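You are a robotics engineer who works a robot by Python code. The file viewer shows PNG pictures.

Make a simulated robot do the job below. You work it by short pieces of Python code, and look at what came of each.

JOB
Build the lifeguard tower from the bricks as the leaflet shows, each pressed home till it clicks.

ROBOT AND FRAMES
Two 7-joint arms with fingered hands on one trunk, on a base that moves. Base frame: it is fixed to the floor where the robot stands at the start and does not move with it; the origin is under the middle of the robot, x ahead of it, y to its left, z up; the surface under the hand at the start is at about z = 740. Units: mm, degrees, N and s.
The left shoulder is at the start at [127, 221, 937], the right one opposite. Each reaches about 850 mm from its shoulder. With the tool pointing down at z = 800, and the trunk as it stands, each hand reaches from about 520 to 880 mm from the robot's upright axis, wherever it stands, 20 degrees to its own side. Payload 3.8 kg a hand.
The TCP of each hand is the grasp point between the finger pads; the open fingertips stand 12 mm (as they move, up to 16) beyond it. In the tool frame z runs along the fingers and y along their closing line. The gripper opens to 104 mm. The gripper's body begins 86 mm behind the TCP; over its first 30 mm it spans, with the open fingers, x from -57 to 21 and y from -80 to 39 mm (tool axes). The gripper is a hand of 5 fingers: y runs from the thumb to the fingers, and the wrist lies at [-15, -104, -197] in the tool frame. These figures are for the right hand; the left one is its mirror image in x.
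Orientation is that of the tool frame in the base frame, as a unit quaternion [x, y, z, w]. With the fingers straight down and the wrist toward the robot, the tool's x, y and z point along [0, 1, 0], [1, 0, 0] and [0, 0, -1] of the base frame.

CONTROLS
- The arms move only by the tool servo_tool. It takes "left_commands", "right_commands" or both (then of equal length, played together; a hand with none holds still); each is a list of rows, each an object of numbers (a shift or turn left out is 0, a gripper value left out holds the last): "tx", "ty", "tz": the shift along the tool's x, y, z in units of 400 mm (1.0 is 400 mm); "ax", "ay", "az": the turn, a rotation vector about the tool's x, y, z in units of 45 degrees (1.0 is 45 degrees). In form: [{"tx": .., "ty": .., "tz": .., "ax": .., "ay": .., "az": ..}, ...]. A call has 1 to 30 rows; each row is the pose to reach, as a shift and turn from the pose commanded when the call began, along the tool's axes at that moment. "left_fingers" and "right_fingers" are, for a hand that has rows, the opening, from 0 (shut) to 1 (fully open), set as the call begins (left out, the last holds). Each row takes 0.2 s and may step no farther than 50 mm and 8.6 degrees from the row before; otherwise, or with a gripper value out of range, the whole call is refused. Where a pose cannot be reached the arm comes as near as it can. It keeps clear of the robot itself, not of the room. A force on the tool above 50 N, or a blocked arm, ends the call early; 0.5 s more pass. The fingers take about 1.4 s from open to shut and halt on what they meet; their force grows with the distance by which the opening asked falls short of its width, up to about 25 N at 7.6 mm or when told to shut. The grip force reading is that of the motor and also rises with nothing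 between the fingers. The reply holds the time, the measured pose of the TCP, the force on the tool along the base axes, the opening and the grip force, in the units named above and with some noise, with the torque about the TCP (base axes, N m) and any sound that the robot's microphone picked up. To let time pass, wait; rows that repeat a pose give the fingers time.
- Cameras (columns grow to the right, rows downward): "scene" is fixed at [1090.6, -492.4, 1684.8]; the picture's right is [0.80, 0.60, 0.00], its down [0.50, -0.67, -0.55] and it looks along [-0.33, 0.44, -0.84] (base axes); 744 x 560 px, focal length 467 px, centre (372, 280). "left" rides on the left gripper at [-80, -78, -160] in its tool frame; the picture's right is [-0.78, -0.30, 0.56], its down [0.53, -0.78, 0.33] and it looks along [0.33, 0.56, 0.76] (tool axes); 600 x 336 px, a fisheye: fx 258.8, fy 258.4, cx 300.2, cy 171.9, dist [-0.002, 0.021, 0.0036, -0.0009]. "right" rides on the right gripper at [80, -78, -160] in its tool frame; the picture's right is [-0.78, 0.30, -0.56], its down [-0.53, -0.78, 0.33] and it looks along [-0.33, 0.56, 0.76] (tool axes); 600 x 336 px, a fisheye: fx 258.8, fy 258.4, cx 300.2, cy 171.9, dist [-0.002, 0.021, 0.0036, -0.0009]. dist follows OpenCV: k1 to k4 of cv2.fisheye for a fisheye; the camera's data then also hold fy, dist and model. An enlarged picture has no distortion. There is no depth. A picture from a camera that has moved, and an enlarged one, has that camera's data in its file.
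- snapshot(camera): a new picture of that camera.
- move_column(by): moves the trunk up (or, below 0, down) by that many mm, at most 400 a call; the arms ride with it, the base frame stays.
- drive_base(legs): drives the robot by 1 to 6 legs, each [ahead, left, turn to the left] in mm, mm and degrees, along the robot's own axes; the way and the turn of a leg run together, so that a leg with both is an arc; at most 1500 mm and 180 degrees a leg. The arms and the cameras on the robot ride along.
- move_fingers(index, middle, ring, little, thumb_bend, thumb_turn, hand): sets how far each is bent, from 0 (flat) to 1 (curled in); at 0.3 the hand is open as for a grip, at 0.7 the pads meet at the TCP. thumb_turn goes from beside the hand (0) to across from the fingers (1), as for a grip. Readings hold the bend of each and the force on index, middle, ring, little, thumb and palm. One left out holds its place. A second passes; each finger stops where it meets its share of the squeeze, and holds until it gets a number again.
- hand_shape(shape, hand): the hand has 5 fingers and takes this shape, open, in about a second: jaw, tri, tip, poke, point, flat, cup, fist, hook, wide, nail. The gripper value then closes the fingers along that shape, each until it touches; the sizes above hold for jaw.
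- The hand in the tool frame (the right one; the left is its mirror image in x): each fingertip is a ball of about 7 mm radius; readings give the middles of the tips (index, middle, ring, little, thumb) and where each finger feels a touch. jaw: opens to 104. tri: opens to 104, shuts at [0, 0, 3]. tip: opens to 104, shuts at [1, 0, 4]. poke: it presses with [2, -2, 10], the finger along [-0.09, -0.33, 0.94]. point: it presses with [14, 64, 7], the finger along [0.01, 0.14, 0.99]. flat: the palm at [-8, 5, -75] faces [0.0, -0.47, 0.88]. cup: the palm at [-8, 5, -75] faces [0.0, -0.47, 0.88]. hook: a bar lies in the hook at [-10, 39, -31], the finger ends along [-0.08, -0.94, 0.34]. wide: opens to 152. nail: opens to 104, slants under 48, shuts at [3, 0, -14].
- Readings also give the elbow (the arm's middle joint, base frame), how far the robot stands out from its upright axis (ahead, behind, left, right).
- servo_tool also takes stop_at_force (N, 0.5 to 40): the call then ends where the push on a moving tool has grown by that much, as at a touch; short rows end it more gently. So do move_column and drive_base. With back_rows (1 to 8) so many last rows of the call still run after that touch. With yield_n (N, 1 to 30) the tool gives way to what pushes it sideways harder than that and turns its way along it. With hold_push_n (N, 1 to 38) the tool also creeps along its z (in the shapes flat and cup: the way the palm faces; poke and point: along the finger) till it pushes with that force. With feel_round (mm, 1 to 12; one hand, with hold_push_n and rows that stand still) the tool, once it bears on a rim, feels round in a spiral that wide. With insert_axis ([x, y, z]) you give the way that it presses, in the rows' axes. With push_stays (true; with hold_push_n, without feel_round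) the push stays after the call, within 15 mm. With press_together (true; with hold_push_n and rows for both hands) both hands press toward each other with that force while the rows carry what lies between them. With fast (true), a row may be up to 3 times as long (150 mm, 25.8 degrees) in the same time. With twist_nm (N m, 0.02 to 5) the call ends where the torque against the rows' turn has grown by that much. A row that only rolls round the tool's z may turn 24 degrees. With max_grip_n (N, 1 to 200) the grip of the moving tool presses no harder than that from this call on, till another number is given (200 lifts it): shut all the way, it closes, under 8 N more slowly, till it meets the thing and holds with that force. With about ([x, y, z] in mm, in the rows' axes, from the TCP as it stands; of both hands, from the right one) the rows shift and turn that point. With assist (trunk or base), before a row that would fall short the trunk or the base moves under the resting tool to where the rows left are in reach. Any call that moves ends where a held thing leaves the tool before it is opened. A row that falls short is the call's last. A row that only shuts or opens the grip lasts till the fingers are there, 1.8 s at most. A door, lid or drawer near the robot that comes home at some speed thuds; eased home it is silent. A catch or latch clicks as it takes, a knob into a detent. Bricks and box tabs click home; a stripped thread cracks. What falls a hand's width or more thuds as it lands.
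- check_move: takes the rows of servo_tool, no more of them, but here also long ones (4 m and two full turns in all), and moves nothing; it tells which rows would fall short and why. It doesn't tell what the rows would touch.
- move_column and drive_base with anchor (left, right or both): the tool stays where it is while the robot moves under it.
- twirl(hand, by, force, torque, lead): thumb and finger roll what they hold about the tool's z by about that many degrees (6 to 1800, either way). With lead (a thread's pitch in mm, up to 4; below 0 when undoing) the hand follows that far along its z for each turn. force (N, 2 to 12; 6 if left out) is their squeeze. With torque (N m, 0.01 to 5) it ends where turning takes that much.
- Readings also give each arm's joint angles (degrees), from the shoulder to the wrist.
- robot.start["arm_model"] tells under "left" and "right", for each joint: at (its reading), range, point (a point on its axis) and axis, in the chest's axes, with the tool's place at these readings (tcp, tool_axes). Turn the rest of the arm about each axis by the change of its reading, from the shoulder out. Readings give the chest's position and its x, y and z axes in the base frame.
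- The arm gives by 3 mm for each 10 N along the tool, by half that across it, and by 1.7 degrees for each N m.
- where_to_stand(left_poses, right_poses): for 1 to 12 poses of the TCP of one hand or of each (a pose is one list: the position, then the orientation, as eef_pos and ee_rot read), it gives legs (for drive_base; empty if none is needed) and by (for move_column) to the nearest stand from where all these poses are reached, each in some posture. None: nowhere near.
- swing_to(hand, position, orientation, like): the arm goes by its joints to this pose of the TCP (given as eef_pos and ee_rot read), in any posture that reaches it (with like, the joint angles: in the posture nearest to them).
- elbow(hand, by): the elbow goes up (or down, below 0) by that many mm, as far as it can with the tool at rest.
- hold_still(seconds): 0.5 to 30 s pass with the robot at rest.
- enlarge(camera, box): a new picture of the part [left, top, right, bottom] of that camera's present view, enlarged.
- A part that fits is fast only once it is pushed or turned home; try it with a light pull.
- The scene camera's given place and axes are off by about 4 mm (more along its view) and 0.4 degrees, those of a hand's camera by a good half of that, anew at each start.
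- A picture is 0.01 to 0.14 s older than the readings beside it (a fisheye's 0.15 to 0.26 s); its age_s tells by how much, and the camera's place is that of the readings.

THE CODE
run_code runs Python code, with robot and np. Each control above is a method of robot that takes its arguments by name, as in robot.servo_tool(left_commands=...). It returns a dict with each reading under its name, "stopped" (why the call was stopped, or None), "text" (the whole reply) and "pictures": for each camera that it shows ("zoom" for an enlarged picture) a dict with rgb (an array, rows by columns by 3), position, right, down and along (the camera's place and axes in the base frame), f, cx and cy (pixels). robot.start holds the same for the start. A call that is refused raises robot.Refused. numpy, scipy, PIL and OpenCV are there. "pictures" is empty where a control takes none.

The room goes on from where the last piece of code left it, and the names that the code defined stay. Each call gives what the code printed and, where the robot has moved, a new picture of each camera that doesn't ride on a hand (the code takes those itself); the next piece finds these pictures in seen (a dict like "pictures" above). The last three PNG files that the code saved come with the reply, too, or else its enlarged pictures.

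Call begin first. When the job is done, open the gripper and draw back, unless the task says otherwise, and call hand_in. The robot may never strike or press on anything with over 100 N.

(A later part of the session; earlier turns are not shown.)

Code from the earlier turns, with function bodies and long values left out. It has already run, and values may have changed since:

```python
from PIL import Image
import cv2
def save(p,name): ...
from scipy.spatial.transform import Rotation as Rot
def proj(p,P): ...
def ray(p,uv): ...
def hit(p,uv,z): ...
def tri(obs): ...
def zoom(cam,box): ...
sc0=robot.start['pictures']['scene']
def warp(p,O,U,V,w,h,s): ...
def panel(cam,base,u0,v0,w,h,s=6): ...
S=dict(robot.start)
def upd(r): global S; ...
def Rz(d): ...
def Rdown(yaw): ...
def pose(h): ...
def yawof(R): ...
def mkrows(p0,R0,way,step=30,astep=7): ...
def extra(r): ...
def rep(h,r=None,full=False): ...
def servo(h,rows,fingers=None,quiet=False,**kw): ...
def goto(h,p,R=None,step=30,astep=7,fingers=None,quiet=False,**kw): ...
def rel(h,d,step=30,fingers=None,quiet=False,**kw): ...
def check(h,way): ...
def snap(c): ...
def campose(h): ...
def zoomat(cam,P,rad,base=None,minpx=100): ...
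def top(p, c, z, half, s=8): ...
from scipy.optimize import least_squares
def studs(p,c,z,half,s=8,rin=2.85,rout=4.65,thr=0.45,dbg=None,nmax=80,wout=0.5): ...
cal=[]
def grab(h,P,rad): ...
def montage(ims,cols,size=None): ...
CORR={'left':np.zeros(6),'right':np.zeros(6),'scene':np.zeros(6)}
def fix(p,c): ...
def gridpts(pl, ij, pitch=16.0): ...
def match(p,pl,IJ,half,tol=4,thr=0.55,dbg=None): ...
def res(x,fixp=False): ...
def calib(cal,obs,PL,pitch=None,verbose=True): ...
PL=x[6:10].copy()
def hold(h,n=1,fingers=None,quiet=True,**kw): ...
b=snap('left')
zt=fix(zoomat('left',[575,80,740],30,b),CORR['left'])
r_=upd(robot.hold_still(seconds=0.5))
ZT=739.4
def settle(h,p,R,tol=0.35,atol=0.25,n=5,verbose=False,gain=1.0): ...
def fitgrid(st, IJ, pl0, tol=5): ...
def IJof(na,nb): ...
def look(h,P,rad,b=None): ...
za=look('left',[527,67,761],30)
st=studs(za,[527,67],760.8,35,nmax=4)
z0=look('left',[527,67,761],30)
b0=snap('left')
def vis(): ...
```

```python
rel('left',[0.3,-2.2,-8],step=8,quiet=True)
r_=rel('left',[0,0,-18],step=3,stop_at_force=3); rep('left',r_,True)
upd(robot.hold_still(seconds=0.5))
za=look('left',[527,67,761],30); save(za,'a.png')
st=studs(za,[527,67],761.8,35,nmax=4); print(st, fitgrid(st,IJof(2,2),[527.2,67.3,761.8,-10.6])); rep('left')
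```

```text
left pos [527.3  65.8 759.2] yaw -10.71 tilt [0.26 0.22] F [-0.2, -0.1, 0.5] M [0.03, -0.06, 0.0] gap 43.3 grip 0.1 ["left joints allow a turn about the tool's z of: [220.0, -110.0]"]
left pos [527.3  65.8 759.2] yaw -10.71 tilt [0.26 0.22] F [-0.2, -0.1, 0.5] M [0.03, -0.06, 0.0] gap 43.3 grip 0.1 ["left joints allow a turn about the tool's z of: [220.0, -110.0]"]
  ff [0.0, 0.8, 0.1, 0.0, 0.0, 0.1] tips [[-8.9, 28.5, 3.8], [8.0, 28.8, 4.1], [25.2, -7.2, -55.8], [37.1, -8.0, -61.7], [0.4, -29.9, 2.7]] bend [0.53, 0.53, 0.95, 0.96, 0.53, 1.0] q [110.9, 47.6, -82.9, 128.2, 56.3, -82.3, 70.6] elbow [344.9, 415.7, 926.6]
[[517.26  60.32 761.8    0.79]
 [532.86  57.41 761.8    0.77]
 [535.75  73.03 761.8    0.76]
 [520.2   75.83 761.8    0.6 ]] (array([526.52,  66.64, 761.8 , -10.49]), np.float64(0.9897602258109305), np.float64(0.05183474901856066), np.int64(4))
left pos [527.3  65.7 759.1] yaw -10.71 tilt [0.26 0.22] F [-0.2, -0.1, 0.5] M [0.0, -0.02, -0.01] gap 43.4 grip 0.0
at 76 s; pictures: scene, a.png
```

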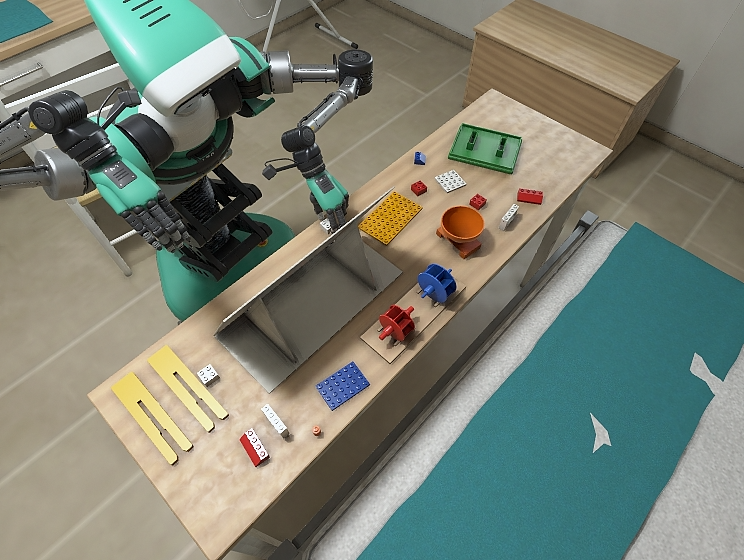

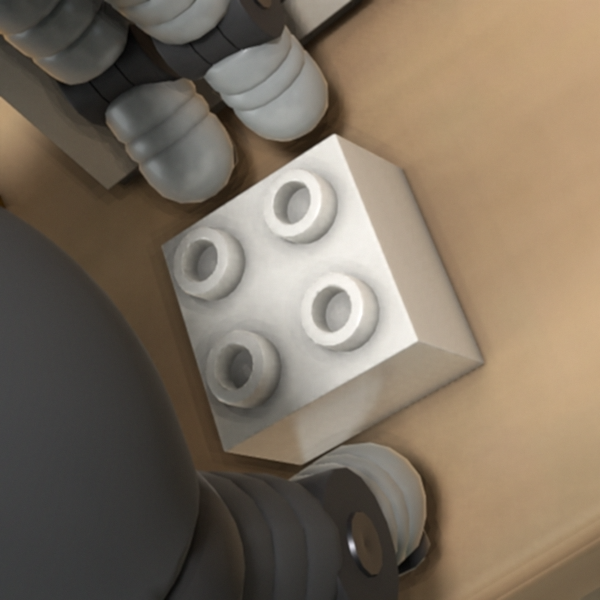

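```python
print(S.get('left_touch'))
hold('left',2,0.37); rep('left',None,True)
r_=rel('left',[-0.5,0.6,-3.5],step=1.5,stop_at_force=3); rep('left',r_,True)
r_=hold('left',3,0.0); rep('left',r_,True); print(S.get('left_touch'))
upd(robot.hold_still(seconds=0.5))
za=look('left',[527,67,761],30); save(za,'a.png')
st=studs(za,[527,67],761.8,35,nmax=4); print(st, fitgrid(st,IJof(2,2),[527.2,67.3,761.8,-10.6])); rep('left')
```

```text
[None, [10.4, 48.4, -2.5], None, None, None]
left pos [527.4  65.8 758.9] yaw -10.71 tilt [0.19 0.31] F [-0.4, -0.6, 0.7] M [0.01, 0.01, 0.02] gap 38.1 grip 0.1 
  ff [0.1, 0.1, 0.0, 0.0, 0.0, 0.0] tips [[-8.7, 26.9, 4.2], [9.9, 26.6, 3.3], [25.7, -7.3, -55.9], [34.7, -8.8, -61.8], [0.2, -29.2, 2.8]] bend [0.54, 0.55, 0.95, 0.96, 0.55, 1.0] q [110.9, 47.6, -82.9, 128.2, 56.3, -82.3, 70.5] elbow [344.9, 415.7, 926.6]
left pos [526.6  66.4 755.1] yaw -10.71 tilt [0.19 0.31] F [0.5, 0.3, 0.5] M [-0.01, 0.03, -0.01] gap 39.1 grip 0.1 ["left joints allow a turn about the tool's z of: [220.0, -110.0]"]
left pos [526.6  66.4 755.1] yaw -10.71 tilt [0.19 0.31] F [0.5, 0.3, 0.5] M [-0.01, 0.03, -0.01] gap 39.1 grip 0.1 ["left joints allow a turn about the tool's z of: [220.0, -110.0]"]
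  ff [0.0, 0.0, 0.1, 0.0, 0.0, 0.1] tips [[-9.2, 26.0, 4.2], [9.6, 26.1, 4.2], [25.7, -7.3, -55.9], [34.7, -8.8, -61.8], [-0.5, -27.1, 3.6]] bend [0.55, 0.55, 0.95, 0.96, 0.54, 1.0] q [110.4, 47.8, -83.2, 128.5, 55.7, -82.0, 70.7] elbow [342.6, 419.6, 924.2]
left pos [526.6  66.  755.5] yaw -10.71 tilt [0.1  0.23] F [-0.7, -0.9, 1.1] M [0.0, -0.03, 0.01] gap 22.4 grip 25.1 ["left joints allow a turn about the tool's z of: [220.0, -110.0]"]
  ff [13.9, 11.0, 0.0, 0.0, 25.1, 0.0] tips [[-7.8, 18.5, 3.8], [9.4, 19.1, 3.2], [24.0, -7.1, -61.3], [36.9, -9.0, -66.7], [-0.2, -22.6, 3.0]] bend [0.61, 0.61, 0.99, 1.0, 0.58, 1.0] q [110.4, 47.8, -83.1, 128.5, 55.7, -82.0, 70.7] elbow [342.6, 419.6, 924.2]
[[-7.6, 14.6, 3.4], [9.0, 15.5, 3.5], None, None, [0.8, -16.8, 2.4]]
[[514.44  62.36 761.8    0.79]
 [529.85  58.49 761.8    0.77]
 [533.76  74.12 761.8    0.73]
 [518.36  77.93 761.8    0.48]] (array([524.1 ,  68.23, 761.8 , -14.05]), np.float64(0.9985354005377304), np.float64(0.0876151595919503), np.int64(4))
left pos [526.7  66.1 755.4] yaw -10.71 tilt [0.1  0.23] F [0.5, 0.2, 1.3] M [-0.04, 0.0, 0.04] gap 21.9 grip 24.8
at 80 s; pictures: scene, a.png
```

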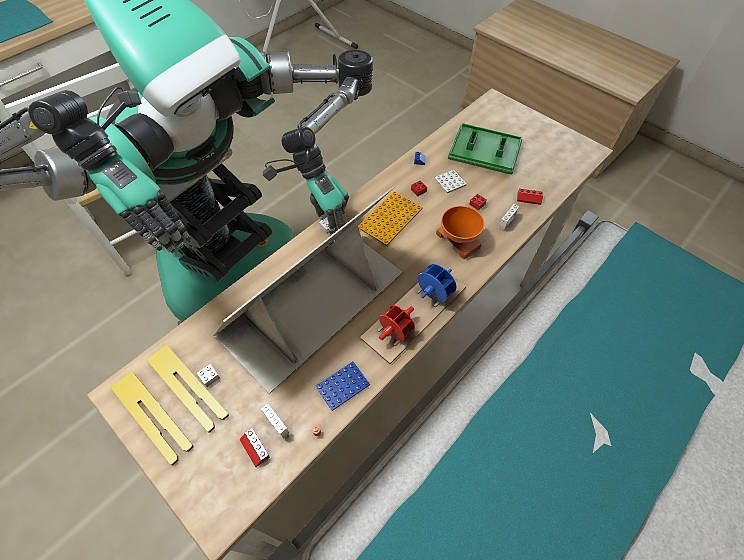

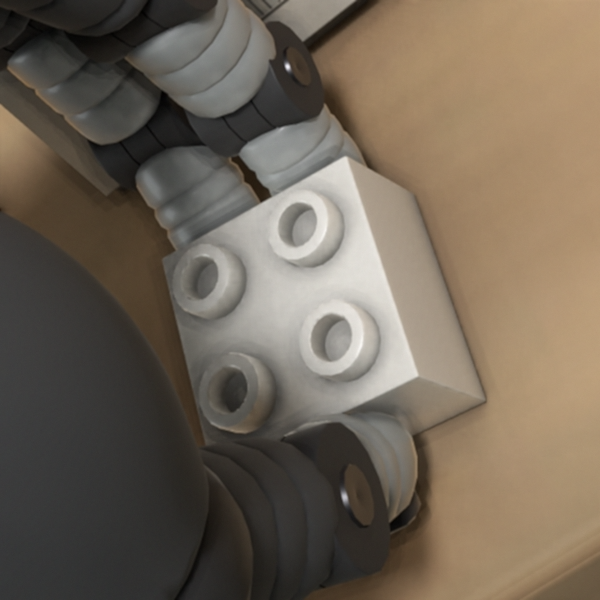

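```python
rel('left',[-4,0,30],step=10,quiet=True)
goto('left',[535,160,800],Rdown(0),step=20); upd(robot.hold_still(seconds=0.5))
HS=3.4
def seg(a,b,n1=None,n2=None,ds=1.0,trim=1.0):
    a=np.array(a,float);b=np.array(b,float);L=np.linalg.norm(b-a);t=(b-a)/L
    s=np.arange(trim,L-trim+1e-6,ds); P=a+s[:,None]*t
    return np.c_[P,np.tile(t,(len(s),1)),np.tile(n1,(len(s),1)),np.tile(n2,(len(s),1)),np.zeros(len(s))]
def circ(c,r,n=20,kind=1):
    th=np.arange(n)*2*np.pi/n; P=np.c_[c[0]+r*np.cos(th),c[1]+r*np.sin(th),np.full(n,c[2])]
    return np.c_[P,-np.sin(th),np.cos(th),0*th,np.tile([0,0,1],(n,1)),np.tile([0,0,1],(n,1)),np.full(n,kind)]
def prism(prof,w):
    # profile in (y,z), counter-clockwise; extruded along x by +-w/2
    E=[];n=len(prof);N=[]
    for i in range(n):
        a=np.array(prof[i]);b=np.array(prof[(i+1)%n]);t=(b-a)/np.linalg.norm(b-a);N.append([0,t[1],-t[0]])
    for i in range(n):
        a=prof[i];b=prof[(i+1)%n]
        for sx in (-1,1): E.append(seg([sx*w/2,*a],[sx*w/2,*b],N[i],[sx,0,0],trim=0.8))
        E.append(seg([-w/2,*a],[w/2,*a],N[i],N[i-1]))
    return np.vstack([e for e in E if len(e)])
def boxmodel(na,nb,h,g=0.1):
    a=na*8-g;b=nb*8-g
    E=[prism([(-b,0),(b,0),(b,h),(-b,h)],2*a)]+[circ([i*16,j*16,h+HS],2.85) for i,j in IJof(na,nb)]
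    return np.vstack(E)
def visible(p,M,t,R):
    P=M[:,:3]@R.T+t; v=p['position']-P; v/=np.linalg.norm(v,axis=1)[:,None]
    return (((M[:,6:9]@R.T)*v).sum(1)>0.05)|(((M[:,9:12]@R.T)*v).sum(1)>0.05)
def edgeobs(p,M,t,R,rng_mm,mask=None):
    if '_lg' not in p: p['_lg']=np.log(cv2.GaussianBlur(p['rgb'].astype(np.float32),(0,0),0.9)+25)
    M=M[visible(p,M,t,R)]; P=M[:,:3]@R.T+t; uv=proj(p,P); d=proj(p,P+0.1*M[:,3:6]@R.T)-uv; d/=np.linalg.norm(d,axis=1)[:,None]+1e-9
    n=np.c_[-d[:,1],d[:,0]]; ppm=p['f']/np.mean((P-p['position'])@p['along']); rg=max(2.5,rng_mm*ppm)
    ss=np.arange(-rg-1,rg+1.01,0.5); H,W=p['rgb'].shape[:2]
    ok=(uv[:,0]>rg+2)&(uv[:,0]<W-rg-3)&(uv[:,1]>rg+2)&(uv[:,1]<H-rg-3)
    if mask is not None: ok&=mask(P,uv,M)
    M,uv,n,d=M[ok],uv[ok],n[ok],d[ok]
    pr=0
    for o in (-1.5,0,1.5):
        X=(uv[:,None,:]+ss[None,:,None]*n[:,None,:]+o*d[:,None,:]).astype(np.float32)
        pr=pr+cv2.remap(p['_lg'],X[...,0],X[...,1],cv2.INTER_LINEAR)/3
    gr=pr[:,2:]-pr[:,:-2]; s2=ss[1:-1]
    g=np.linalg.norm(gr,axis=2)
    cs=np.sign(((proj(p,(M[:,:3]+0.1*np.cross(M[:,3:6],[0,0,1]))@R.T+t)-uv)*n).sum(1))
    ic=M[:,12]==1; g[ic]=np.maximum(0,(gr[ic].mean(2)*cs[ic,None]))*1.7
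    k=(g*np.exp(-0.5*(s2/rg)**2)[None]).argmax(1); k=np.clip(k,1,len(s2)-2); i=np.arange(len(k))
    den=g[i,k-1]-2*g[i,k]+g[i,k+1]; off=np.clip(np.where(den<-1e-6,0.5*(g[i,k-1]-g[i,k+1])/np.minimum(den,-1e-6),0),-1,1)*0.5
    w=g[i,k]/(g[i,k]+0.03)*(den<0)*(g[i,k]>0.008)
    return M,uv+(s2[k]+off)[:,None]*n,n,w,ppm
def fitmodel(ps,M,t,R,rngs=(1.5,1.0,0.6,0.4,0.3),prior=(3,3,3,3,3,5),mask=None,dbg=None,t0=None,R0=None,quiet=False):
    if isinstance(ps,dict): ps=[ps]
    t=np.array(t,float); t0=t.copy() if t0 is None else t0; R0=R.copy() if R0 is None else R0; pr=np.array(prior,float)
    for rg in rngs:
        O=[edgeobs(p,M,t,R,rg,mask) for p in ps]
        def f(x,raw=False):
            Rn=Rot.from_rotvec(np.radians(x[3:])).as_matrix()@R; out=[];rw=[]
            for p,(m,uv,n,w,ppm) in zip(ps,O):
                e=((proj(p,m[:,:3]@Rn.T+t+x[:3])-uv)*n).sum(1)/ppm; c=max(0.1,rg/4); rw.append(e[w>0.3])
                out.append(np.sign(e)*np.sqrt(w*np.log1p((e/c)**2))*c/0.25)
            if raw: return np.concatenate(rw)
            out.append((t+x[:3]-t0)/pr[:3]); out.append(np.degrees(Rot.from_matrix(Rn@R0.T).as_rotvec())/pr[3:])
            return np.concatenate(out)
        s=least_squares(f,np.zeros(6),max_nfev=15); e=f(s.x,True)
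        t=t+s.x[:3]; R=Rot.from_rotvec(np.radians(s.x[3:])).as_matrix()@R
    if not quiet: print('  fit',t,np.degrees(Rot.from_matrix(R).as_euler('xyz')),'n',len(e),'inl %.2f'%np.mean(np.abs(e)<0.15))
    if dbg: Image.fromarray(np.hstack([overlay(p,[(M,t,R)]) for p in ps])).save(dbg)
    return t,R
def overlay(p,items,cols=((0,255,0),(255,0,255),(0,255,255))):
    im=p['rgb'].copy()
    for (M,t,R),c in zip(items,cols):
        m=M[visible(p,M,t,R)]
        for u in proj(p,m[:,:3]@R.T+t): cv2.circle(im,(int(u[0]*16),int(u[1]*16)),14,c,-1,cv2.LINE_AA,4)
    return im
M22=boxmodel(2,2,19.2)
p0,R0=pose('left')
za=look('left',p0,30)
st=studs(za,p0[:2],p0[2]+6.2,35,nmax=4); g=fitgrid(st,IJof(2,2),[p0[0]-2.5,p0[1]+2,p0[2]+6.2,-3.4]); print(g)
t,R=fitmodel(za,M22,[g[0][0],g[0][1],g[0][2]-22.6],Rz(g[0][3]),dbg='a.png'); print(t-p0)
```

```text
left pos [534.7 161.4 801.6] yaw -0.08 tilt [-0.24 -0.4 ] F [-0.3, -0.5, -0.3] M [0.02, 0.01, -0.05] gap 21.3 grip 24.8 ["left joints allow a turn about the tool's z of: [220.0, -130.0]"]
(array([533.84, 161.65, 807.4 ,  -5.67]), np.float64(1.0073082358410124), np.float64(0.09382605583510613), np.int64(4))
  fit [534.22 162.32 783.42] [ 0.7   0.16 -5.45] n 274 inl 0.77
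[ -0.88   0.92 -17.78]
at 83 s; pictures: scene, a.png
```

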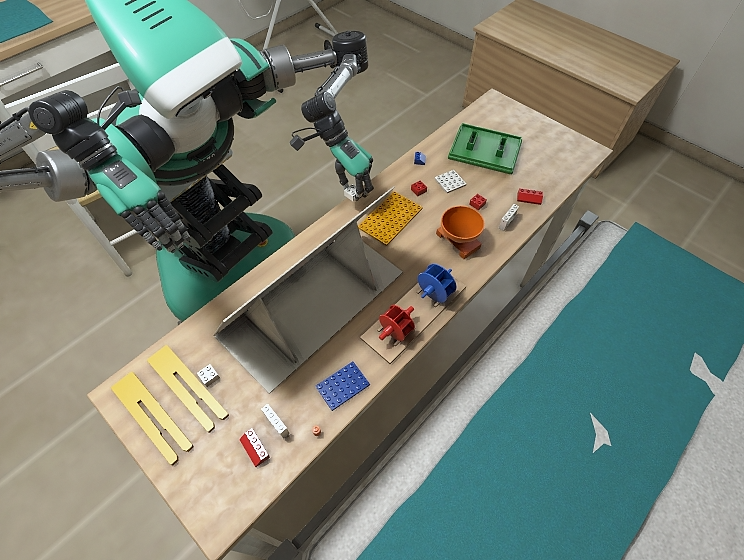

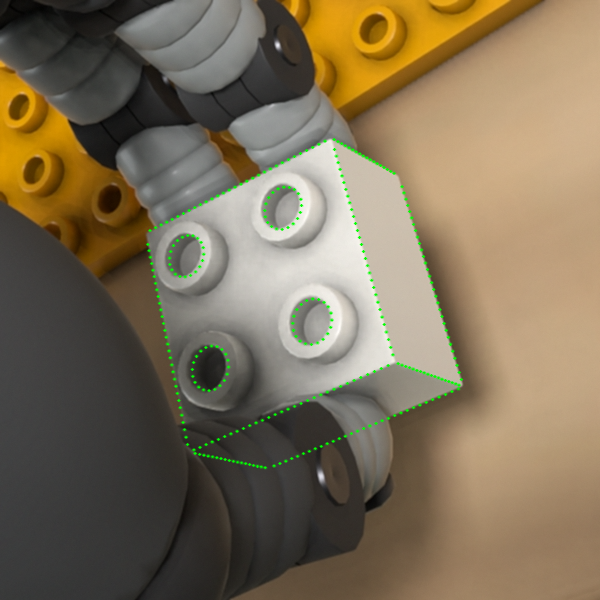

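```python
def tiny(): Image.new('RGB',(8,8)).save('t.png')
tw,Rw=t.copy(),R.copy()
for hs in (3.2,3.4,3.7,4.0,4.5):
    HS=hs
    for g_ in (0.1,0.25):
        print(hs,g_,end=''); fitmodel(za,boxmodel(2,2,19.2,g_),tw,Rw,rngs=(0.8,0.4,0.3),prior=(9,9,9,9,9,9))
c1=fix(cal[1],CORR['left'])
for hs in (3.2,3.6,4.0,4.5):
    HS=hs
    for th in (6.4,):
        print(hs,th,end=''); fitmodel(c1,boxmodel(6,10,th),[PL[0],PL[1],PL[2]-hs-th],Rz(PL[3]),rngs=(1.5,0.8,0.4,0.3),prior=(9,9,9,9,9,9),dbg='a.png' if hs==4.0 else None)
```

```text
3.2 0.1  fit [534.27 162.36 783.34] [ 0.76  0.1  -5.46] n 263 inl 0.78
3.2 0.25  fit [533.58 161.62 784.65] [ 0.01  0.61 -5.51] n 286 inl 0.62
3.4 0.1  fit [534.22 162.32 783.42] [ 0.7   0.16 -5.45] n 275 inl 0.76
3.4 0.25  fit [533.59 161.64 784.69] [ 0.24  0.45 -5.51] n 288 inl 0.64
3.7 0.1  fit [534.18 162.29 783.5 ] [ 0.7   0.18 -5.44] n 285 inl 0.80
3.7 0.25  fit [533.58 161.64 784.79] [ 0.63  0.15 -5.5 ] n 288 inl 0.81
4.0 0.1  fit [534.2  162.3  783.49] [ 0.78  0.09 -5.43] n 284 inl 0.88
4.0 0.25  fit [533.64 161.69 784.72] [ 0.86 -0.04 -5.48] n 286 inl 0.90
4.5 0.1  fit [534.38 162.43 783.2 ] [ 0.92 -0.22 -5.48] n 288 inl 0.86
4.5 0.25  fit [533.84 161.84 784.4 ] [ 1.05 -0.35 -5.53] n 287 inl 0.88
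3.2 6.4  fit [634.82 190.63 738.58] [ 0.12  0.13 -0.7 ] n 1142 inl 0.85
3.6 6.4  fit [634.87 190.66 738.09] [ 0.16  0.17 -0.68] n 1145 inl 0.82
4.0 6.4  fit [634.93 190.71 737.56] [ 0.24  0.18 -0.66] n 1151 inl 0.80
4.5 6.4  fit [635.01 190.79 736.86] [ 0.37  0.21 -0.62] n 1159 inl 0.80
at 83 s; pictures: a.png
```

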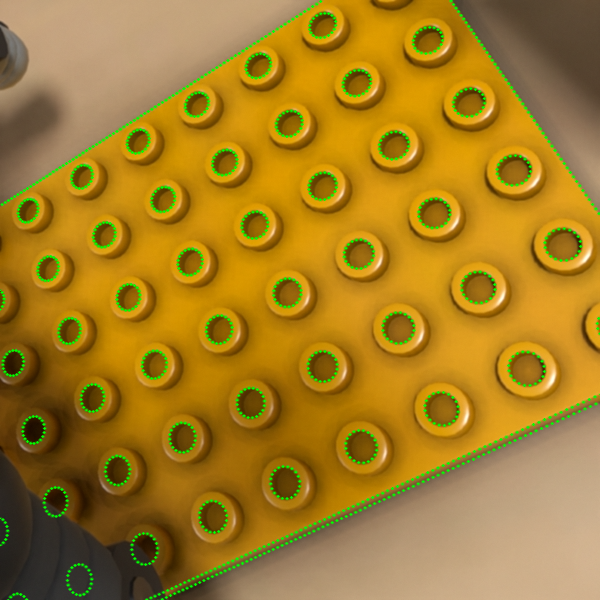

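```python
HS=4.0
# plate: studs only pose
def studsonly(M): return M[M[:,12]==1]
ims=[]
for c in (cal[1],cal[2]):
    c1=fix(c,CORR['left'])
    t,R=fitmodel(c1,studsonly(boxmodel(6,10,0)),[PL[0],PL[1],PL[2]-HS],Rz(PL[3]),rngs=(1.5,0.8,0.4,0.3),prior=(9,9,9,1,1,9))
    # vertical plane through the middle of the nearest stud row, and through the near side face
    for a in (-40,-47.9):
        O=t+R@np.array([a,0,HS+3]); im=warp(c1,O,-R[:,1],-R[:,2],40,16,15).copy()
        for k in range(0,16): cv2.line(im,(0,k*15),(25 if k==3 else 10,k*15),(0,0,255),1)
        ims.append(im)
Image.fromarray(montage(ims,2)).save('a.png')
```

```text
code22:16: RuntimeWarning: invalid value encountered in divide
  a=np.array(prof[i]);b=np.array(prof[(i+1)%n]);t=(b-a)/np.linalg.norm(b-a);N.append([0,t[1],-t[0]])
code22:6: RuntimeWarning: invalid value encountered in divide
  a=np.array(a,float);b=np.array(b,float);L=np.linalg.norm(b-a);t=(b-a)/L
  fit [634.78 190.58 744.3 ] [ 0.05  0.1  -0.72] n 846 inl 0.98
  fit [633.95 189.87 743.3 ] [-0.07 -0.01 -0.78] n 897 inl 1.00
at 83 s; pictures: a.png
```

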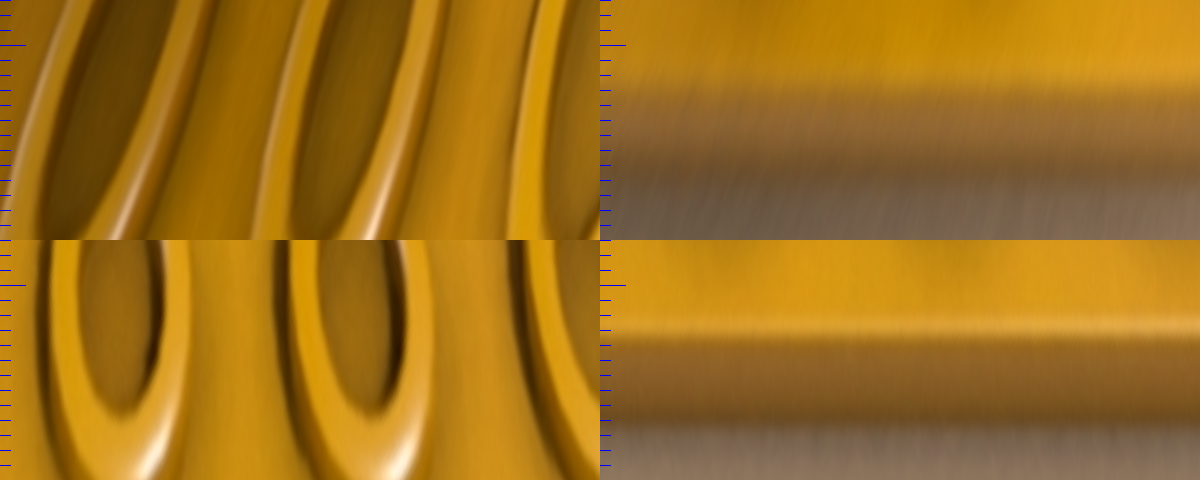

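```python
HS=3.8; G_=0.2; TH=6.4; BH=19.2
def xf(M,t,R):
    M=M.copy(); M[:,:3]=M[:,:3]@R.T+t
    for k in (3,6,9): M[:,k:k+3]=M[:,k:k+3]@R.T
    return M
def boxpl(a,b,h): return np.array([[1,0,0,a],[-1,0,0,a],[0,1,0,b],[0,-1,0,b],[0,0,1,h],[0,0,-1,0.]])
def part_box(na,nb,h): return dict(M=boxmodel(na,nb,h,G_),pl=boxpl(na*8-G_,nb*8-G_,h),h=h,IJ=IJof(na,nb))
def blocked(cam,P,pl,t,R,eps=0.3):
    o=(cam-t)@R; q=(P-t)@R; d=q-o
    num=pl[:,3]-eps-pl[:,:3]@o; den=d@pl[:,:3].T
    tt=num[None]/np.where(np.abs(den)<1e-9,1e-9,den)
    tin=np.where(den<0,tt,-np.inf).max(1); tout=np.where(den>=0,tt,np.inf).min(1)
    return (tin<tout)&(tin<1)&(tout>0)
def capblocked(cam,P,a,b,r):
    d=P-cam; L=np.linalg.norm(d,axis=1); d=d/L[:,None]; out=np.zeros(len(P),bool)
    for s in np.linspace(0,1,max(2,int(np.linalg.norm(b-a)/4))):
        c=a+(b-a)*s-cam; k=d@c; out|=(k<L-2)&(c@c-k*k<r*r)
    return out
def handmask(h):
    p0,R0=pose(h); tips=np.array(S[h+'_fingertips']); sg=1 if h=='left' else -1
    th=tips[4]; caps=[(th,th+[0,-13,-18],9.5),(th+[0,-13,-18],np.array([0,th[1]*0.5-32,-50]),12),(np.array([0,th[1]*0.5-32,-50]),np.array([0,-38,-85.]),21)]
    for f in tips[:2]:
        if f[2]>-30: caps+=[(f,f+[0,14,-4],8),(f+[0,14,-4],f+[0,20,-30],9),(f+[0,20,-30],np.array([f[0],28,-80]),10)]
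    caps=[(p0+R0@a,p0+R0@b,r) for a,b,r in caps]
    def m(cam,P):
        o=np.zeros(len(P),bool)
        for a,b,r in caps: o|=capblocked(cam,P,a,b,r)
        return o
    return m
P22=part_box(2,2,BH); PBASE=part_box(6,10,TH)
ASM=[(PBASE,np.zeros(3),np.eye(3))]
BASE=[np.array([634.3,190.5,738.3]),Rz(-0.74)]
def fitasm(ps,h=None,held=None,prior=(2,2,2,0.2,0.2,1),rngs=(3,2,1.2,0.7,0.4,0.3),quiet=False,init=None):
    if isinstance(ps,dict): ps=[ps]
    t,R=init if init is not None else BASE
    M=np.vstack([xf(q['M'],a,b) for q,a,b in ASM]); P=M[:,:3]@R.T+t; cam=ps[0]['position']; bl=np.zeros(len(P),bool)
    for q,a,b in ASM: bl|=blocked(cam,P,q['pl'],t+R@a,R@b)
    if held is not None: bl|=blocked(cam,P,held[0]['pl'],held[1],held[2],eps=-2.5)
    if h: bl|=handmask(h)(cam,P)
    M=M[~bl]
    t,R=fitmodel(ps,M,t,R,rngs=rngs,prior=prior,quiet=quiet)
    return M,t,R
INH={}
def fitheld(p,h,part,init=None,prior=(2,2,2,3,3,3),rngs=(1.5,1.0,0.6,0.4,0.3),quiet=False):
    p0,R0=pose(h)
    t,R=init if init is not None else (p0+R0@INH[h][0],R0@INH[h][1])
    M=part['M']; M=M[~handmask(h)(p['position'],M[:,:3]@R.T+t)]
    t,R=fitmodel(p,M,t,R,rngs=rngs,prior=prior,quiet=quiet)
    INH[h]=(R0.T@(t-p0),R0.T@R)
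    return M,t,R
def measure(h,part,slot,rad=45,dbg='a.png',quiet=True,updbase=True):
    # slot=(t,R) in the assembly frame. returns the held part's offset from the slot, in the assembly's axes
    upd(robot.hold_still(seconds=0.5))
    p0,R0=pose(h); b=snap(h); c=p0+R0@INH[h][0]
    z1=look(h,c+[0,0,part['h']/2],max(25,np.abs(part['M'][:,:2]).max()*1.25),b)
    z2=look(h,c+[0,0,-5],rad+15,b)
    M1,t1,R1=fitheld(z1,h,part,quiet=quiet)
    M2,t2,R2=fitasm(z2,h,(part,t1,R1),quiet=quiet)
    if updbase: BASE[0],BASE[1]=t2,R2
    ts=t2+R2@slot[0]; Rs=R2@slot[1]
    e=t1-ts; a=np.degrees(Rot.from_matrix(R1@Rs.T).as_rotvec())
    if dbg: Image.fromarray(overlay(z2,[(M1,t1,R1),(M2,t2,R2)])).save(dbg)
    print('offset',e,'angles',a,'base',t2,'%.2f'%np.degrees(np.arctan2(R2[1,0],R2[0,0])),'inhand',INH[h][0])
    return e,a,t1
def correct(h,d,a=(0,0,0),about=None,step=10,quiet=True,**kw):
    p0,R0=pose(h); dR=Rot.from_rotvec(np.radians(a)).as_matrix()
    c=p0 if about is None else about
    return goto(h,c+dR@(p0-c)+np.asarray(d,float),dR@R0,step=step,astep=4,quiet=quiet,**kw)
def hover(h,slot,dz,step=20):
    ts=BASE[0]+BASE[1]@slot[0]+[0,0,dz]; Rs=BASE[1]@slot[1]
    Rt=Rs@INH[h][1].T; return goto(h,ts-Rt@INH[h][0],Rt,step=step,astep=5)
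M1,t1,R1=fitheld(za,'left',P22,init=(tw,Rw))
slotW1=(np.array([0,48,TH]),np.eye(3))
hover('left',slotW1,35); hover('left',slotW1,12,8)
e,a,c=measure('left',P22,slotW1,quiet=False)
```

```text
fit [533.8  161.87 784.35] [ 0.76  0.06 -5.48] n 240 inl 0.88
left pos [571.  189.1 797.8] yaw 1.46 tilt [-0.4  -0.09] F [0.0, 0.2, -0.4] M [0.02, 0.0, 0.02] gap 2.3 grip 0.0 ["left joints allow a turn about the tool's z of: [210.0, -140.0]", 'heard: thud', 'stopped in row 4 (left hand): the held thing left the tool; the commanded pose is now the measured one']
left pos [635.2 238.3 773. ] yaw 4.46 tilt [-0.49 -0.02] F [0.9, -0.3, -0.7] M [-0.02, 0.0, 0.01] gap 0.0 grip 25.2 ["left joints allow a turn about the tool's z of: [150.0, -150.0]"]
  fit [633.71 238.67 757.47] [ 0.99  1.92 -3.92] n 142 inl 0.49
  fit [633.25 192.07 737.48] [ 0.05  0.06 -0.79] n 718 inl 0.88
offset [-0.22 -1.39 13.56] angles [ 1.02  1.83 -3.14] base [633.25 192.07 737.48] -0.79 inhand [ 0.51 -1.36 15.42]
at 88 s; pictures: scene, a.png
```

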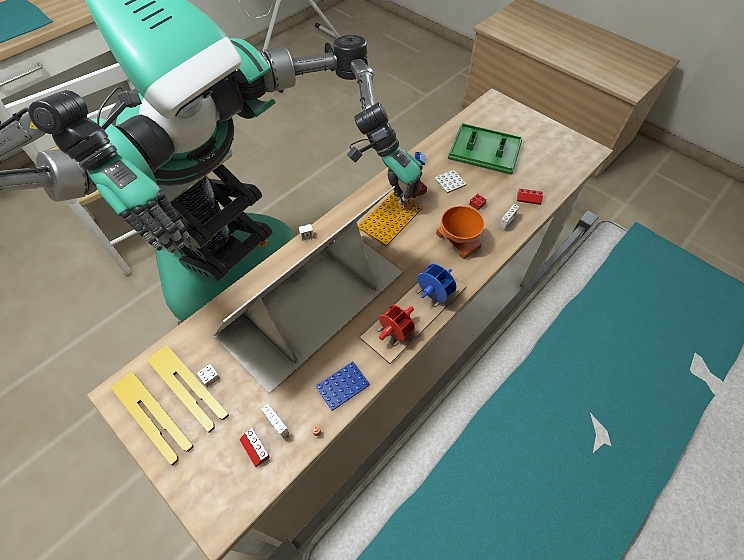

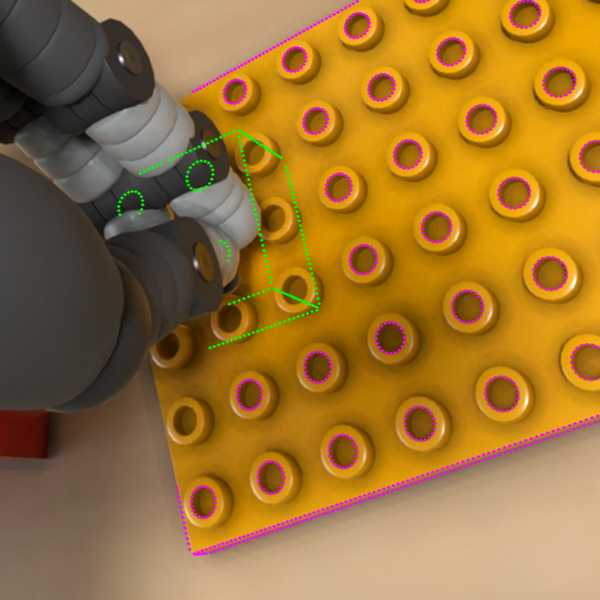

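```python
class Stop(Exception): pass
def servo(h,rows,fingers=None,quiet=False,ok=False,**kw):
    a={h+'_commands':rows}
    if fingers is not None: a[h+'_fingers']=float(fingers)
    r=upd(robot.servo_tool(**a,**kw))
    if not quiet or r['stopped'] or 'heard' in r['text']: rep(h,r)
    if r['stopped'] and not (ok or 'stop_at_force' in kw or 'hold_push_n' in kw): raise Stop(r['stopped'])
    if r['stopped'] and 'left the tool' in str(r['stopped']): raise Stop(r['stopped'])
    return r
def extra(r):
    return [ln for ln in r['text'].split('\n') if not (ln.startswith(('left_','right_','t:','trunk','robot x','stands','chest')) or 'joints allow' in ln)]
rel('left',[0,0,50],fingers=0.45)
goto('left',[510,90,840],Rdown(0)); upd(robot.hold_still(seconds=0.5))
P=hit(sc0,[306,232],750); print(P)
save(zoomat('scene',P,25),'a.png')
za=look('left',P,40); Image.fromarray(top(za,P[:2],755,50,6)).save('b.png')
```

```text
left pos [634.1 238.  823. ] yaw 4.46 tilt [-0.49 -0.02] F [0.2, 0.1, -0.5] M [0.03, 0.04, 0.0] gap 38.9 grip 0.1 []
left pos [512.1  89.8 842.7] yaw 0.16 tilt [-0.32 -0.16] F [0.5, 0.2, -0.7] M [0.01, 0.02, 0.0] gap 45.2 grip 0.1 []
[495.64  12.96 750.  ]
at 92 s; pictures: scene, a.png, b.png
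```

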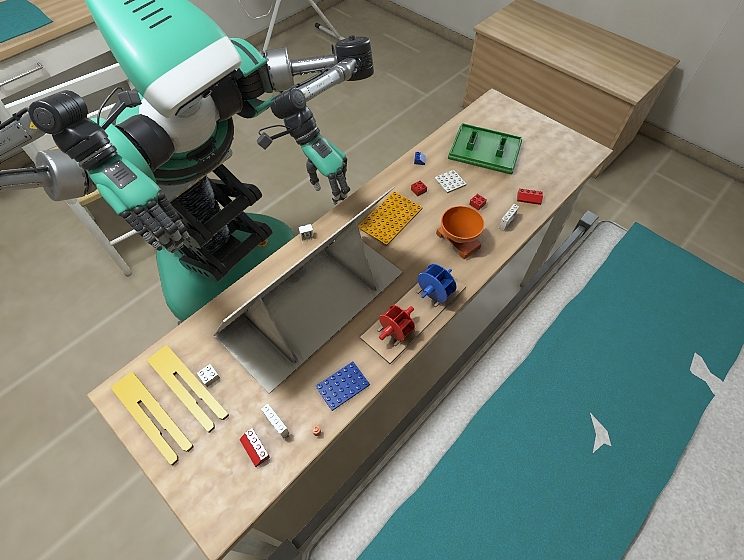

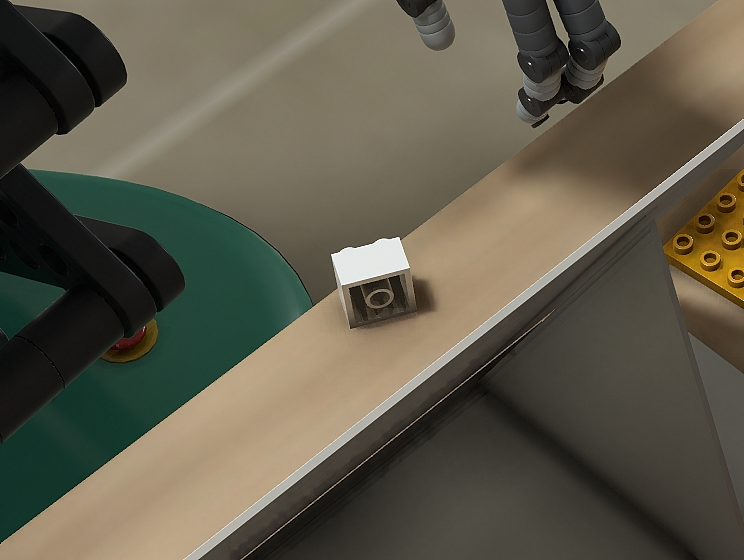

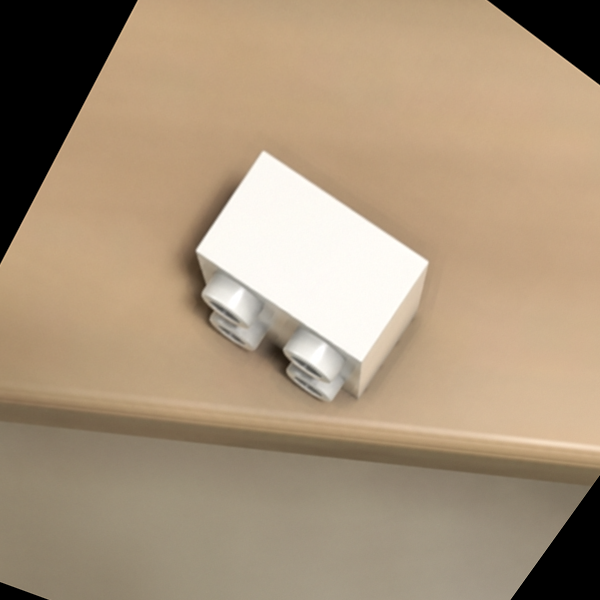

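```python
P22=part_box(2,2,BH)
def px2top(c,half,s,uv): return np.array([c[0]+half-uv[1]/s,c[1]+half-uv[0]/s])
pts=[px2top(P,50,6,u) for u in ([264,151],[428,262],[361,361],[197,250])]
pts=np.array([hit(za,proj(za,np.r_[q,755]),738.3+31.6) for q in pts]); print(pts)
zdir=(pts[3]+pts[2]-pts[0]-pts[1]); zdir/=np.linalg.norm(zdir); 
Rb=np.array([np.cross([0,0,1],zdir),[0,0,1],zdir]).T; tb=(pts[0]+pts[1])/2-[0,0,15.8]
tb,Rb=fitmodel(za,P22['M'],tb,Rb,dbg='a.png'); cb=tb+Rb[:,2]*9.6; print(cb,Rb)
yw=np.degrees(np.arctan2(Rb[1,2],Rb[0,2]))-90; print(yw)
def Ry(d): return Rot.from_euler('y',d,degrees=True).as_matrix()
def Rx(d): return Rot.from_euler('x',d,degrees=True).as_matrix()
# tool z tilted so that the wrist leans to the +x (stud) side
Rg=Rdown(yw)@Ry(-45); print(Rg)
check('left',[(cb+[0,0,60],Rdown(yw)),(cb+[0,0,40],Rg),(cb,Rg)])
check('left',[(cb+[0,0,60],Rdown(yw)),(cb,Rdown(yw))])
check('left',[([545,230,800],Rdown(0)@Ry(-45)),([545,230,755],Rdown(0)@Ry(-45)),([545,230,800],Rdown(0)@Ry(45)),([545,230,755],Rdown(0)@Ry(45))])
```

```text
[[515.16  18.32 769.9 ]
 [497.77  -7.36 769.9 ]
 [482.27   3.13 769.9 ]
 [499.65  28.82 769.9 ]]
  fit [507.02   5.59 752.75] [  89.65    0.09 -123.89] n 310 inl 0.78
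[499.05  10.94 752.8 ] [[-0.56  0.   -0.83]
 [-0.83 -0.    0.56]
 [-0.    1.    0.01]]
56.11397212006736
[[-0.59  0.56  0.59]
 [ 0.39  0.83 -0.39]
 [-0.71  0.   -0.71]]
every row is in reach
left fingertips at the last pose, as now bent (base frame): [[523.0, 31.0, 754.0], [512.0, 38.0, 742.0], [448.0, 37.0, 772.0], [437.0, 43.0, 769.0], [483.0, -16.0, 748.0]]
every row is in reach
left fingertips at the last pose, as now bent (base frame): [[523.0, 31.0, 747.0], [508.0, 41.0, 747.0], [474.0, 19.0, 806.0], [464.0, 25.0, 813.0], [481.0, -14.0, 748.0]]
every row is in reach
left fingertips at the last pose, as now bent (base frame): [[575.0, 227.0, 745.0], [575.0, 239.0, 757.0], [538.0, 209.0, 810.0], [537.0, 212.0, 823.0], [514.0, 233.0, 752.0]]
at 92 s; pictures: scene, a.png
```

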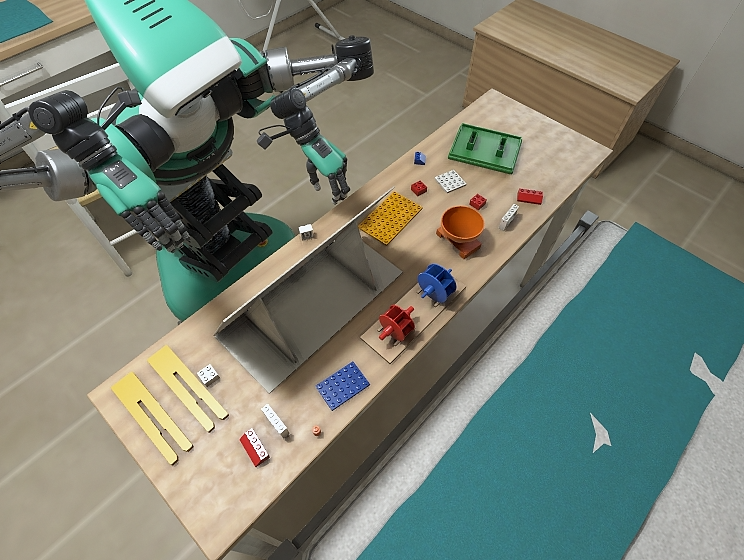

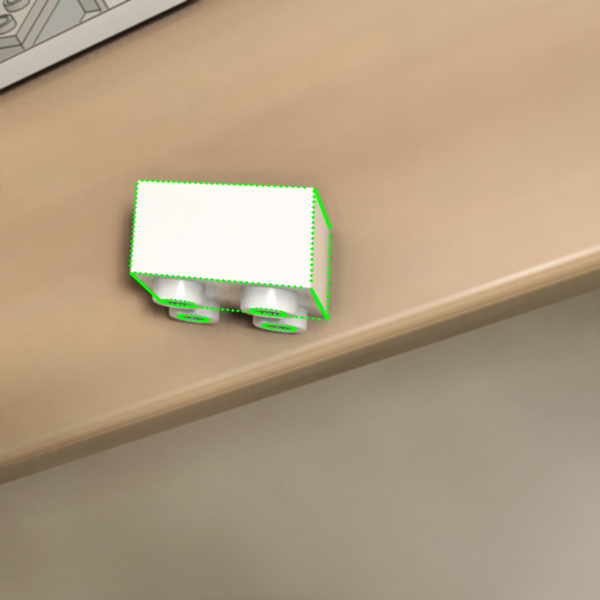

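```python
upd(robot.hand_shape(shape='tip',hand='left')); hold('left',2,0.47)
cb[2]=ZT+15.8; tb=cb-Rb[:,2]*9.6
gp=cb+Rb[:,2]*2.0   # where the tip centres should be
def tcp_for(gp,Rg,tipz=3.6): return gp-Rg[:,2]*tipz
goto('left',cb+[0,0,75],Rdown(yw),astep=5)
goto('left',tcp_for(gp,Rg)+[0,0,45],Rg,astep=5)
upd(robot.hold_still(seconds=0.5))
za=look('left',cb,30)
t,R=fitmodel(za,P22['M'],tb,Rb,rngs=(3,2,1,0.6,0.4,0.3),dbg='a.png'); print(t+R[:,2]*9.6); rep('left',None,True)
```

```text
left pos [497.   10.8 828.5] yaw 55.92 tilt [ 0.33 -0.1 ] F [-0.4, -0.2, -1.0] M [0.01, -0.02, -0.02] gap 48.7 grip 0.1 []
left pos [497.6  13.5 802.1] yaw 56.56 tilt [-24.72 -37.36] F [0.3, -0.3, 0.3] M [0.01, 0.0, 0.04] gap 48.7 grip 0.0 []
  fit [509.84   6.32 753.68] [  90.47    0.29 -123.83] n 193 inl 0.66
[501.87  11.66 753.61]
left pos [497.6  13.7 802. ] yaw 56.56 tilt [-24.72 -37.36] F [0.2, 0.0, 0.0] M [-0.02, -0.03, 0.0] gap 48.7 grip 0.1 
  ff [0.0, 0.1, 0.0, 0.1, 0.1, 0.1] tips [[-0.3, 30.5, 3.7], [8.6, -3.7, -47.3], [24.9, -7.1, -56.1], [37.1, -7.8, -62.4], [-0.2, -32.9, 3.3]] bend [0.51, 0.93, 0.95, 0.96, 0.51, 1.0] q [118.9, 26.8, -93.4, 137.3, 42.6, -114.7, 172.8] elbow [401.1, 324.7, 953.4]
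at 101 s; pictures: scene, a.png
```

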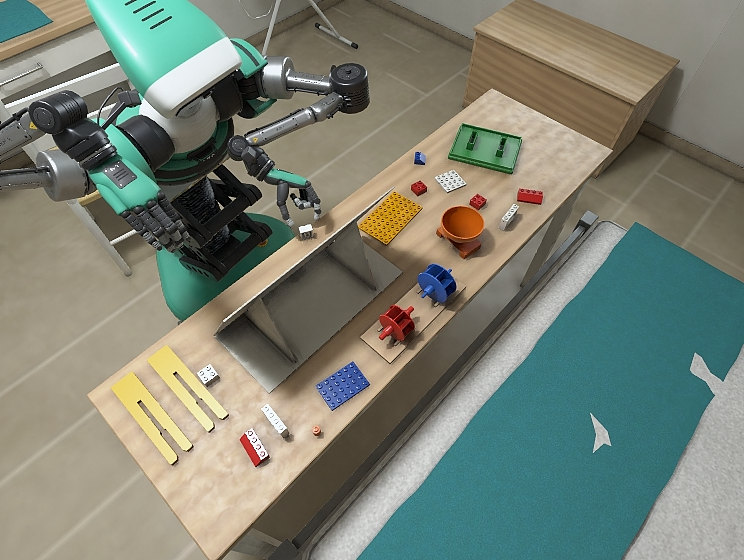

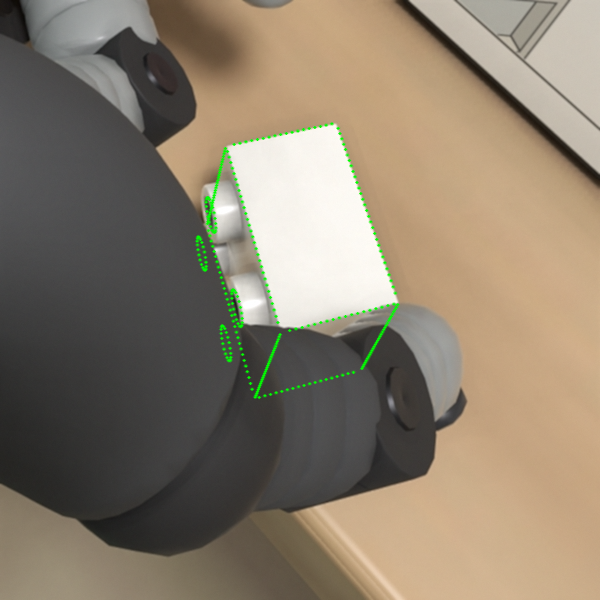

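```python
cb=np.array([500.8,11.4,ZT+15.8]); gp=cb+Rb[:,2]*1.5
check('left',[(tcp_for(gp,Rg)+[0,0,25],Rg),(tcp_for(gp,Rg),Rg)])
goto('left',tcp_for(gp,Rg)+[0,0,25],Rg,step=8)
r_=goto('left',tcp_for(gp,Rg),Rg,step=3,stop_at_force=2.5); upd(robot.hold_still(seconds=0.5)); rep('left',None,True); print(tcp_for(gp,Rg))
za=look('left',cb,30)
t,R=fitmodel(za,P22['M'],cb-Rb[:,2]*9.6,Rb,rngs=(3,2,1,0.6,0.4,0.3),dbg='a.png'); print(t+R[:,2]*9.6)
save(zoomat('scene',cb,25),'b.png')
```

```text
every row is in reach
left fingertips at the last pose, as now bent (base frame): [[516.0, 38.0, 755.0], [462.0, 33.0, 785.0], [446.0, 40.0, 779.0], [434.0, 46.0, 776.0], [480.0, -15.0, 756.0]]
left pos [496.8  13.2 782.3] yaw 55.97 tilt [-25.54 -37.22] F [0.4, 0.4, -0.7] M [-0.01, 0.03, 0.03] gap 48.7 grip 0.1 []
left pos [497.8  14.3 758.6] yaw 55.90 tilt [-25.32 -37.64] F [-0.4, -0.4, 0.1] M [0.01, 0.0, -0.01] gap 48.7 grip 0.0 []
left pos [497.8  14.3 758.7] yaw 55.90 tilt [-25.32 -37.64] F [0.0, 0.3, -0.3] M [0.01, 0.01, 0.01] gap 48.7 grip 0.2 
  ff [0.1, 0.0, 0.0, 0.0, 0.0, 0.1] tips [[-0.3, 30.5, 3.7], [8.6, -3.7, -47.3], [24.9, -7.1, -56.1], [37.1, -7.8, -62.4], [-0.2, -32.9, 3.3]] bend [0.51, 0.93, 0.95, 0.96, 0.51, 1.0] q [111.7, 27.1, -98.2, 136.9, 31.9, -114.0, 173.0] elbow [399.8, 329.6, 921.4]
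[497.44  13.66 757.75]
  fit [509.19   4.48 755.61] [  90.      0.35 -123.71] n 311 inl 0.79
[501.2    9.8  755.61]
at 105 s; pictures: scene, a.png, b.png
```

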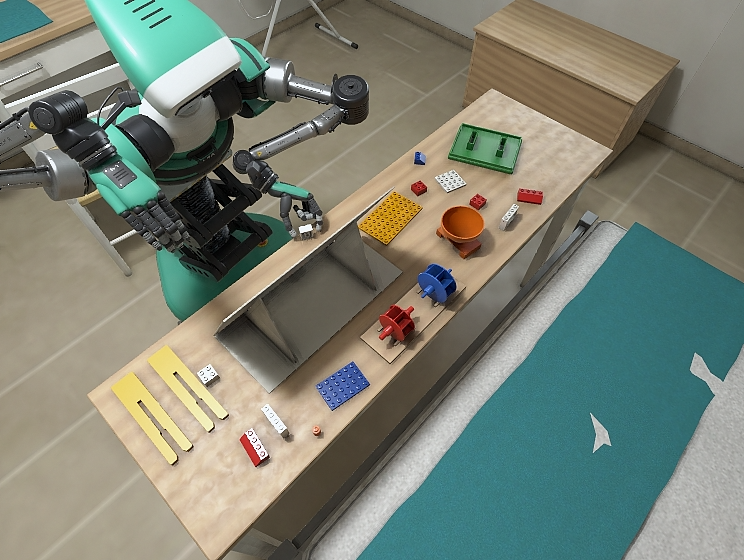

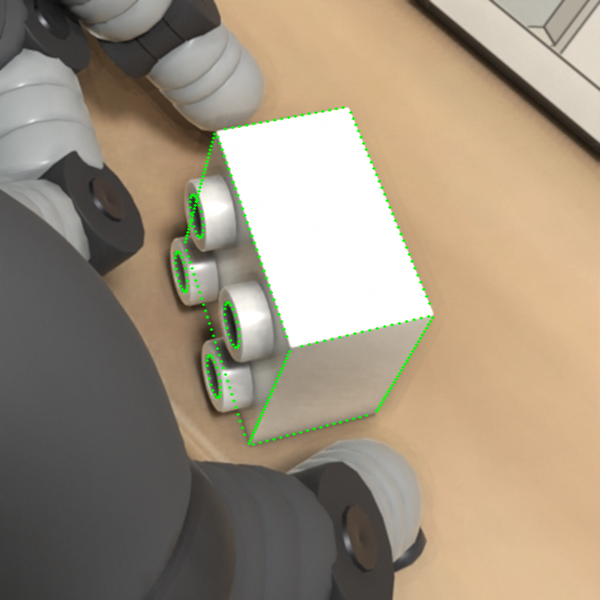

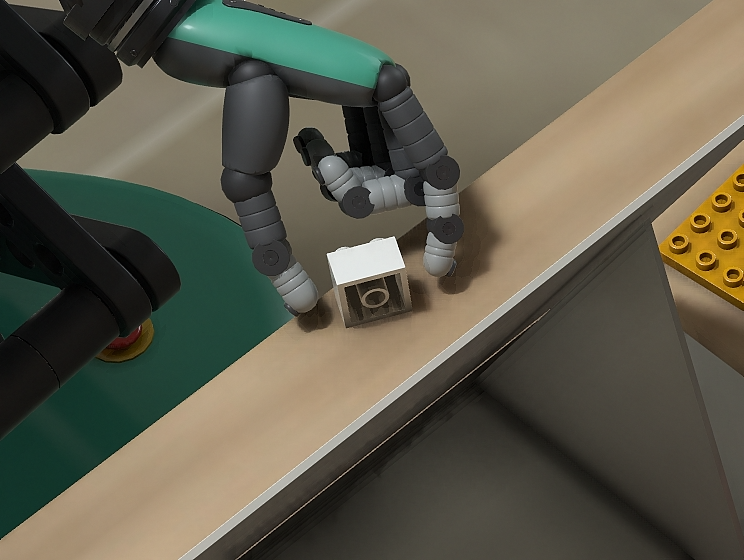

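```python
rel('left',[0,-1,-0.5],quiet=True)
r_=hold('left',3,0.26,max_grip_n=7); rep('left',r_,True); print(S.get('left_touch'))
upd(robot.hold_still(seconds=0.5))
za=look('left',cb,30)
M1,t,R=fitheld(za,'left',P22,init=(t,R),rngs=(3,2,1,0.6,0.4,0.3))
def inh(h):
    return 'inhand %s %s'%(INH[h][0],np.degrees(Rot.from_matrix(INH[h][1]@REF[h].T).as_rotvec()))
REF={'left':INH['left'][1].copy()}
def watch(h,part,dbg='a.png',wait=0.5,rngs=(2,1.2,0.7,0.4,0.3)):
    upd(robot.hold_still(seconds=wait)); p0,R0=pose(h)
    z=look(h,p0+R0@(INH[h][0]+INH[h][1][:,2]*part['h']/2),max(27,np.abs(part['M'][:,:2]).max()*1.3))
    M1,t,R=fitheld(z,h,part,rngs=rngs,quiet=True)
    if dbg: Image.fromarray(overlay(z,[(M1,t,R)])).save(dbg)
    print(inh(h),'world',t,np.degrees(Rot.from_matrix(R).as_euler('xyz')),'gap',S[h+'_finger_gap'],'ff',S[h+'_finger forces'])
    return t,R
for i in range(3): watch('left',P22,wait=1.5)
```

```text
left pos [497.3  13.7 758.4] yaw 55.90 tilt [-25.32 -37.64] F [0.4, -0.2, 0.0] M [-0.01, 0.03, 0.0] gap 28.6 grip 6.7 []
  ff [5.8, 0.1, 0.0, 0.1, 5.8, 0.0] tips [[-0.1, 20.1, 3.8], [8.4, -5.4, -54.7], [24.4, -6.5, -62.4], [36.8, -8.7, -68.7], [0.1, -21.7, 2.3]] bend [0.59, 0.98, 1.0, 1.0, 0.58, 1.0] q [111.6, 26.9, -98.3, 136.8, 31.8, -114.1, 173.1] elbow [400.7, 324.3, 918.8]
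[[-0.3, 15.6, 3.9], None, None, None, [-0.1, -16.3, 2.9]]
  fit [508.8    6.57 753.24] [  89.64   -0.44 -124.51] n 238 inl 0.81
inhand [-5.78  0.48 13.23] [-0.03 -0.01 -0.08] world [508.73   6.55 753.22] [  89.65   -0.49 -124.43] gap 29.4 ff [5.8, 0.1, 0.1, 0.0, 5.8, 0.0]
inhand [-5.73  0.56 13.33] [-0.02 -0.08 -0.07] world [508.81   6.6  753.12] [  89.72   -0.48 -124.44] gap 29.4 ff [5.9, 0.1, 0.0, 0.0, 5.8, 0.0]
inhand [-5.74  0.57 13.3 ] [-0.11 -0.   -0.06] world [508.8    6.61 753.14] [  89.64   -0.41 -124.39] gap 29.4 ff [5.8, 0.1, 0.1, 0.1, 5.8, 0.0]
at 113 s; pictures: scene, a.png
```

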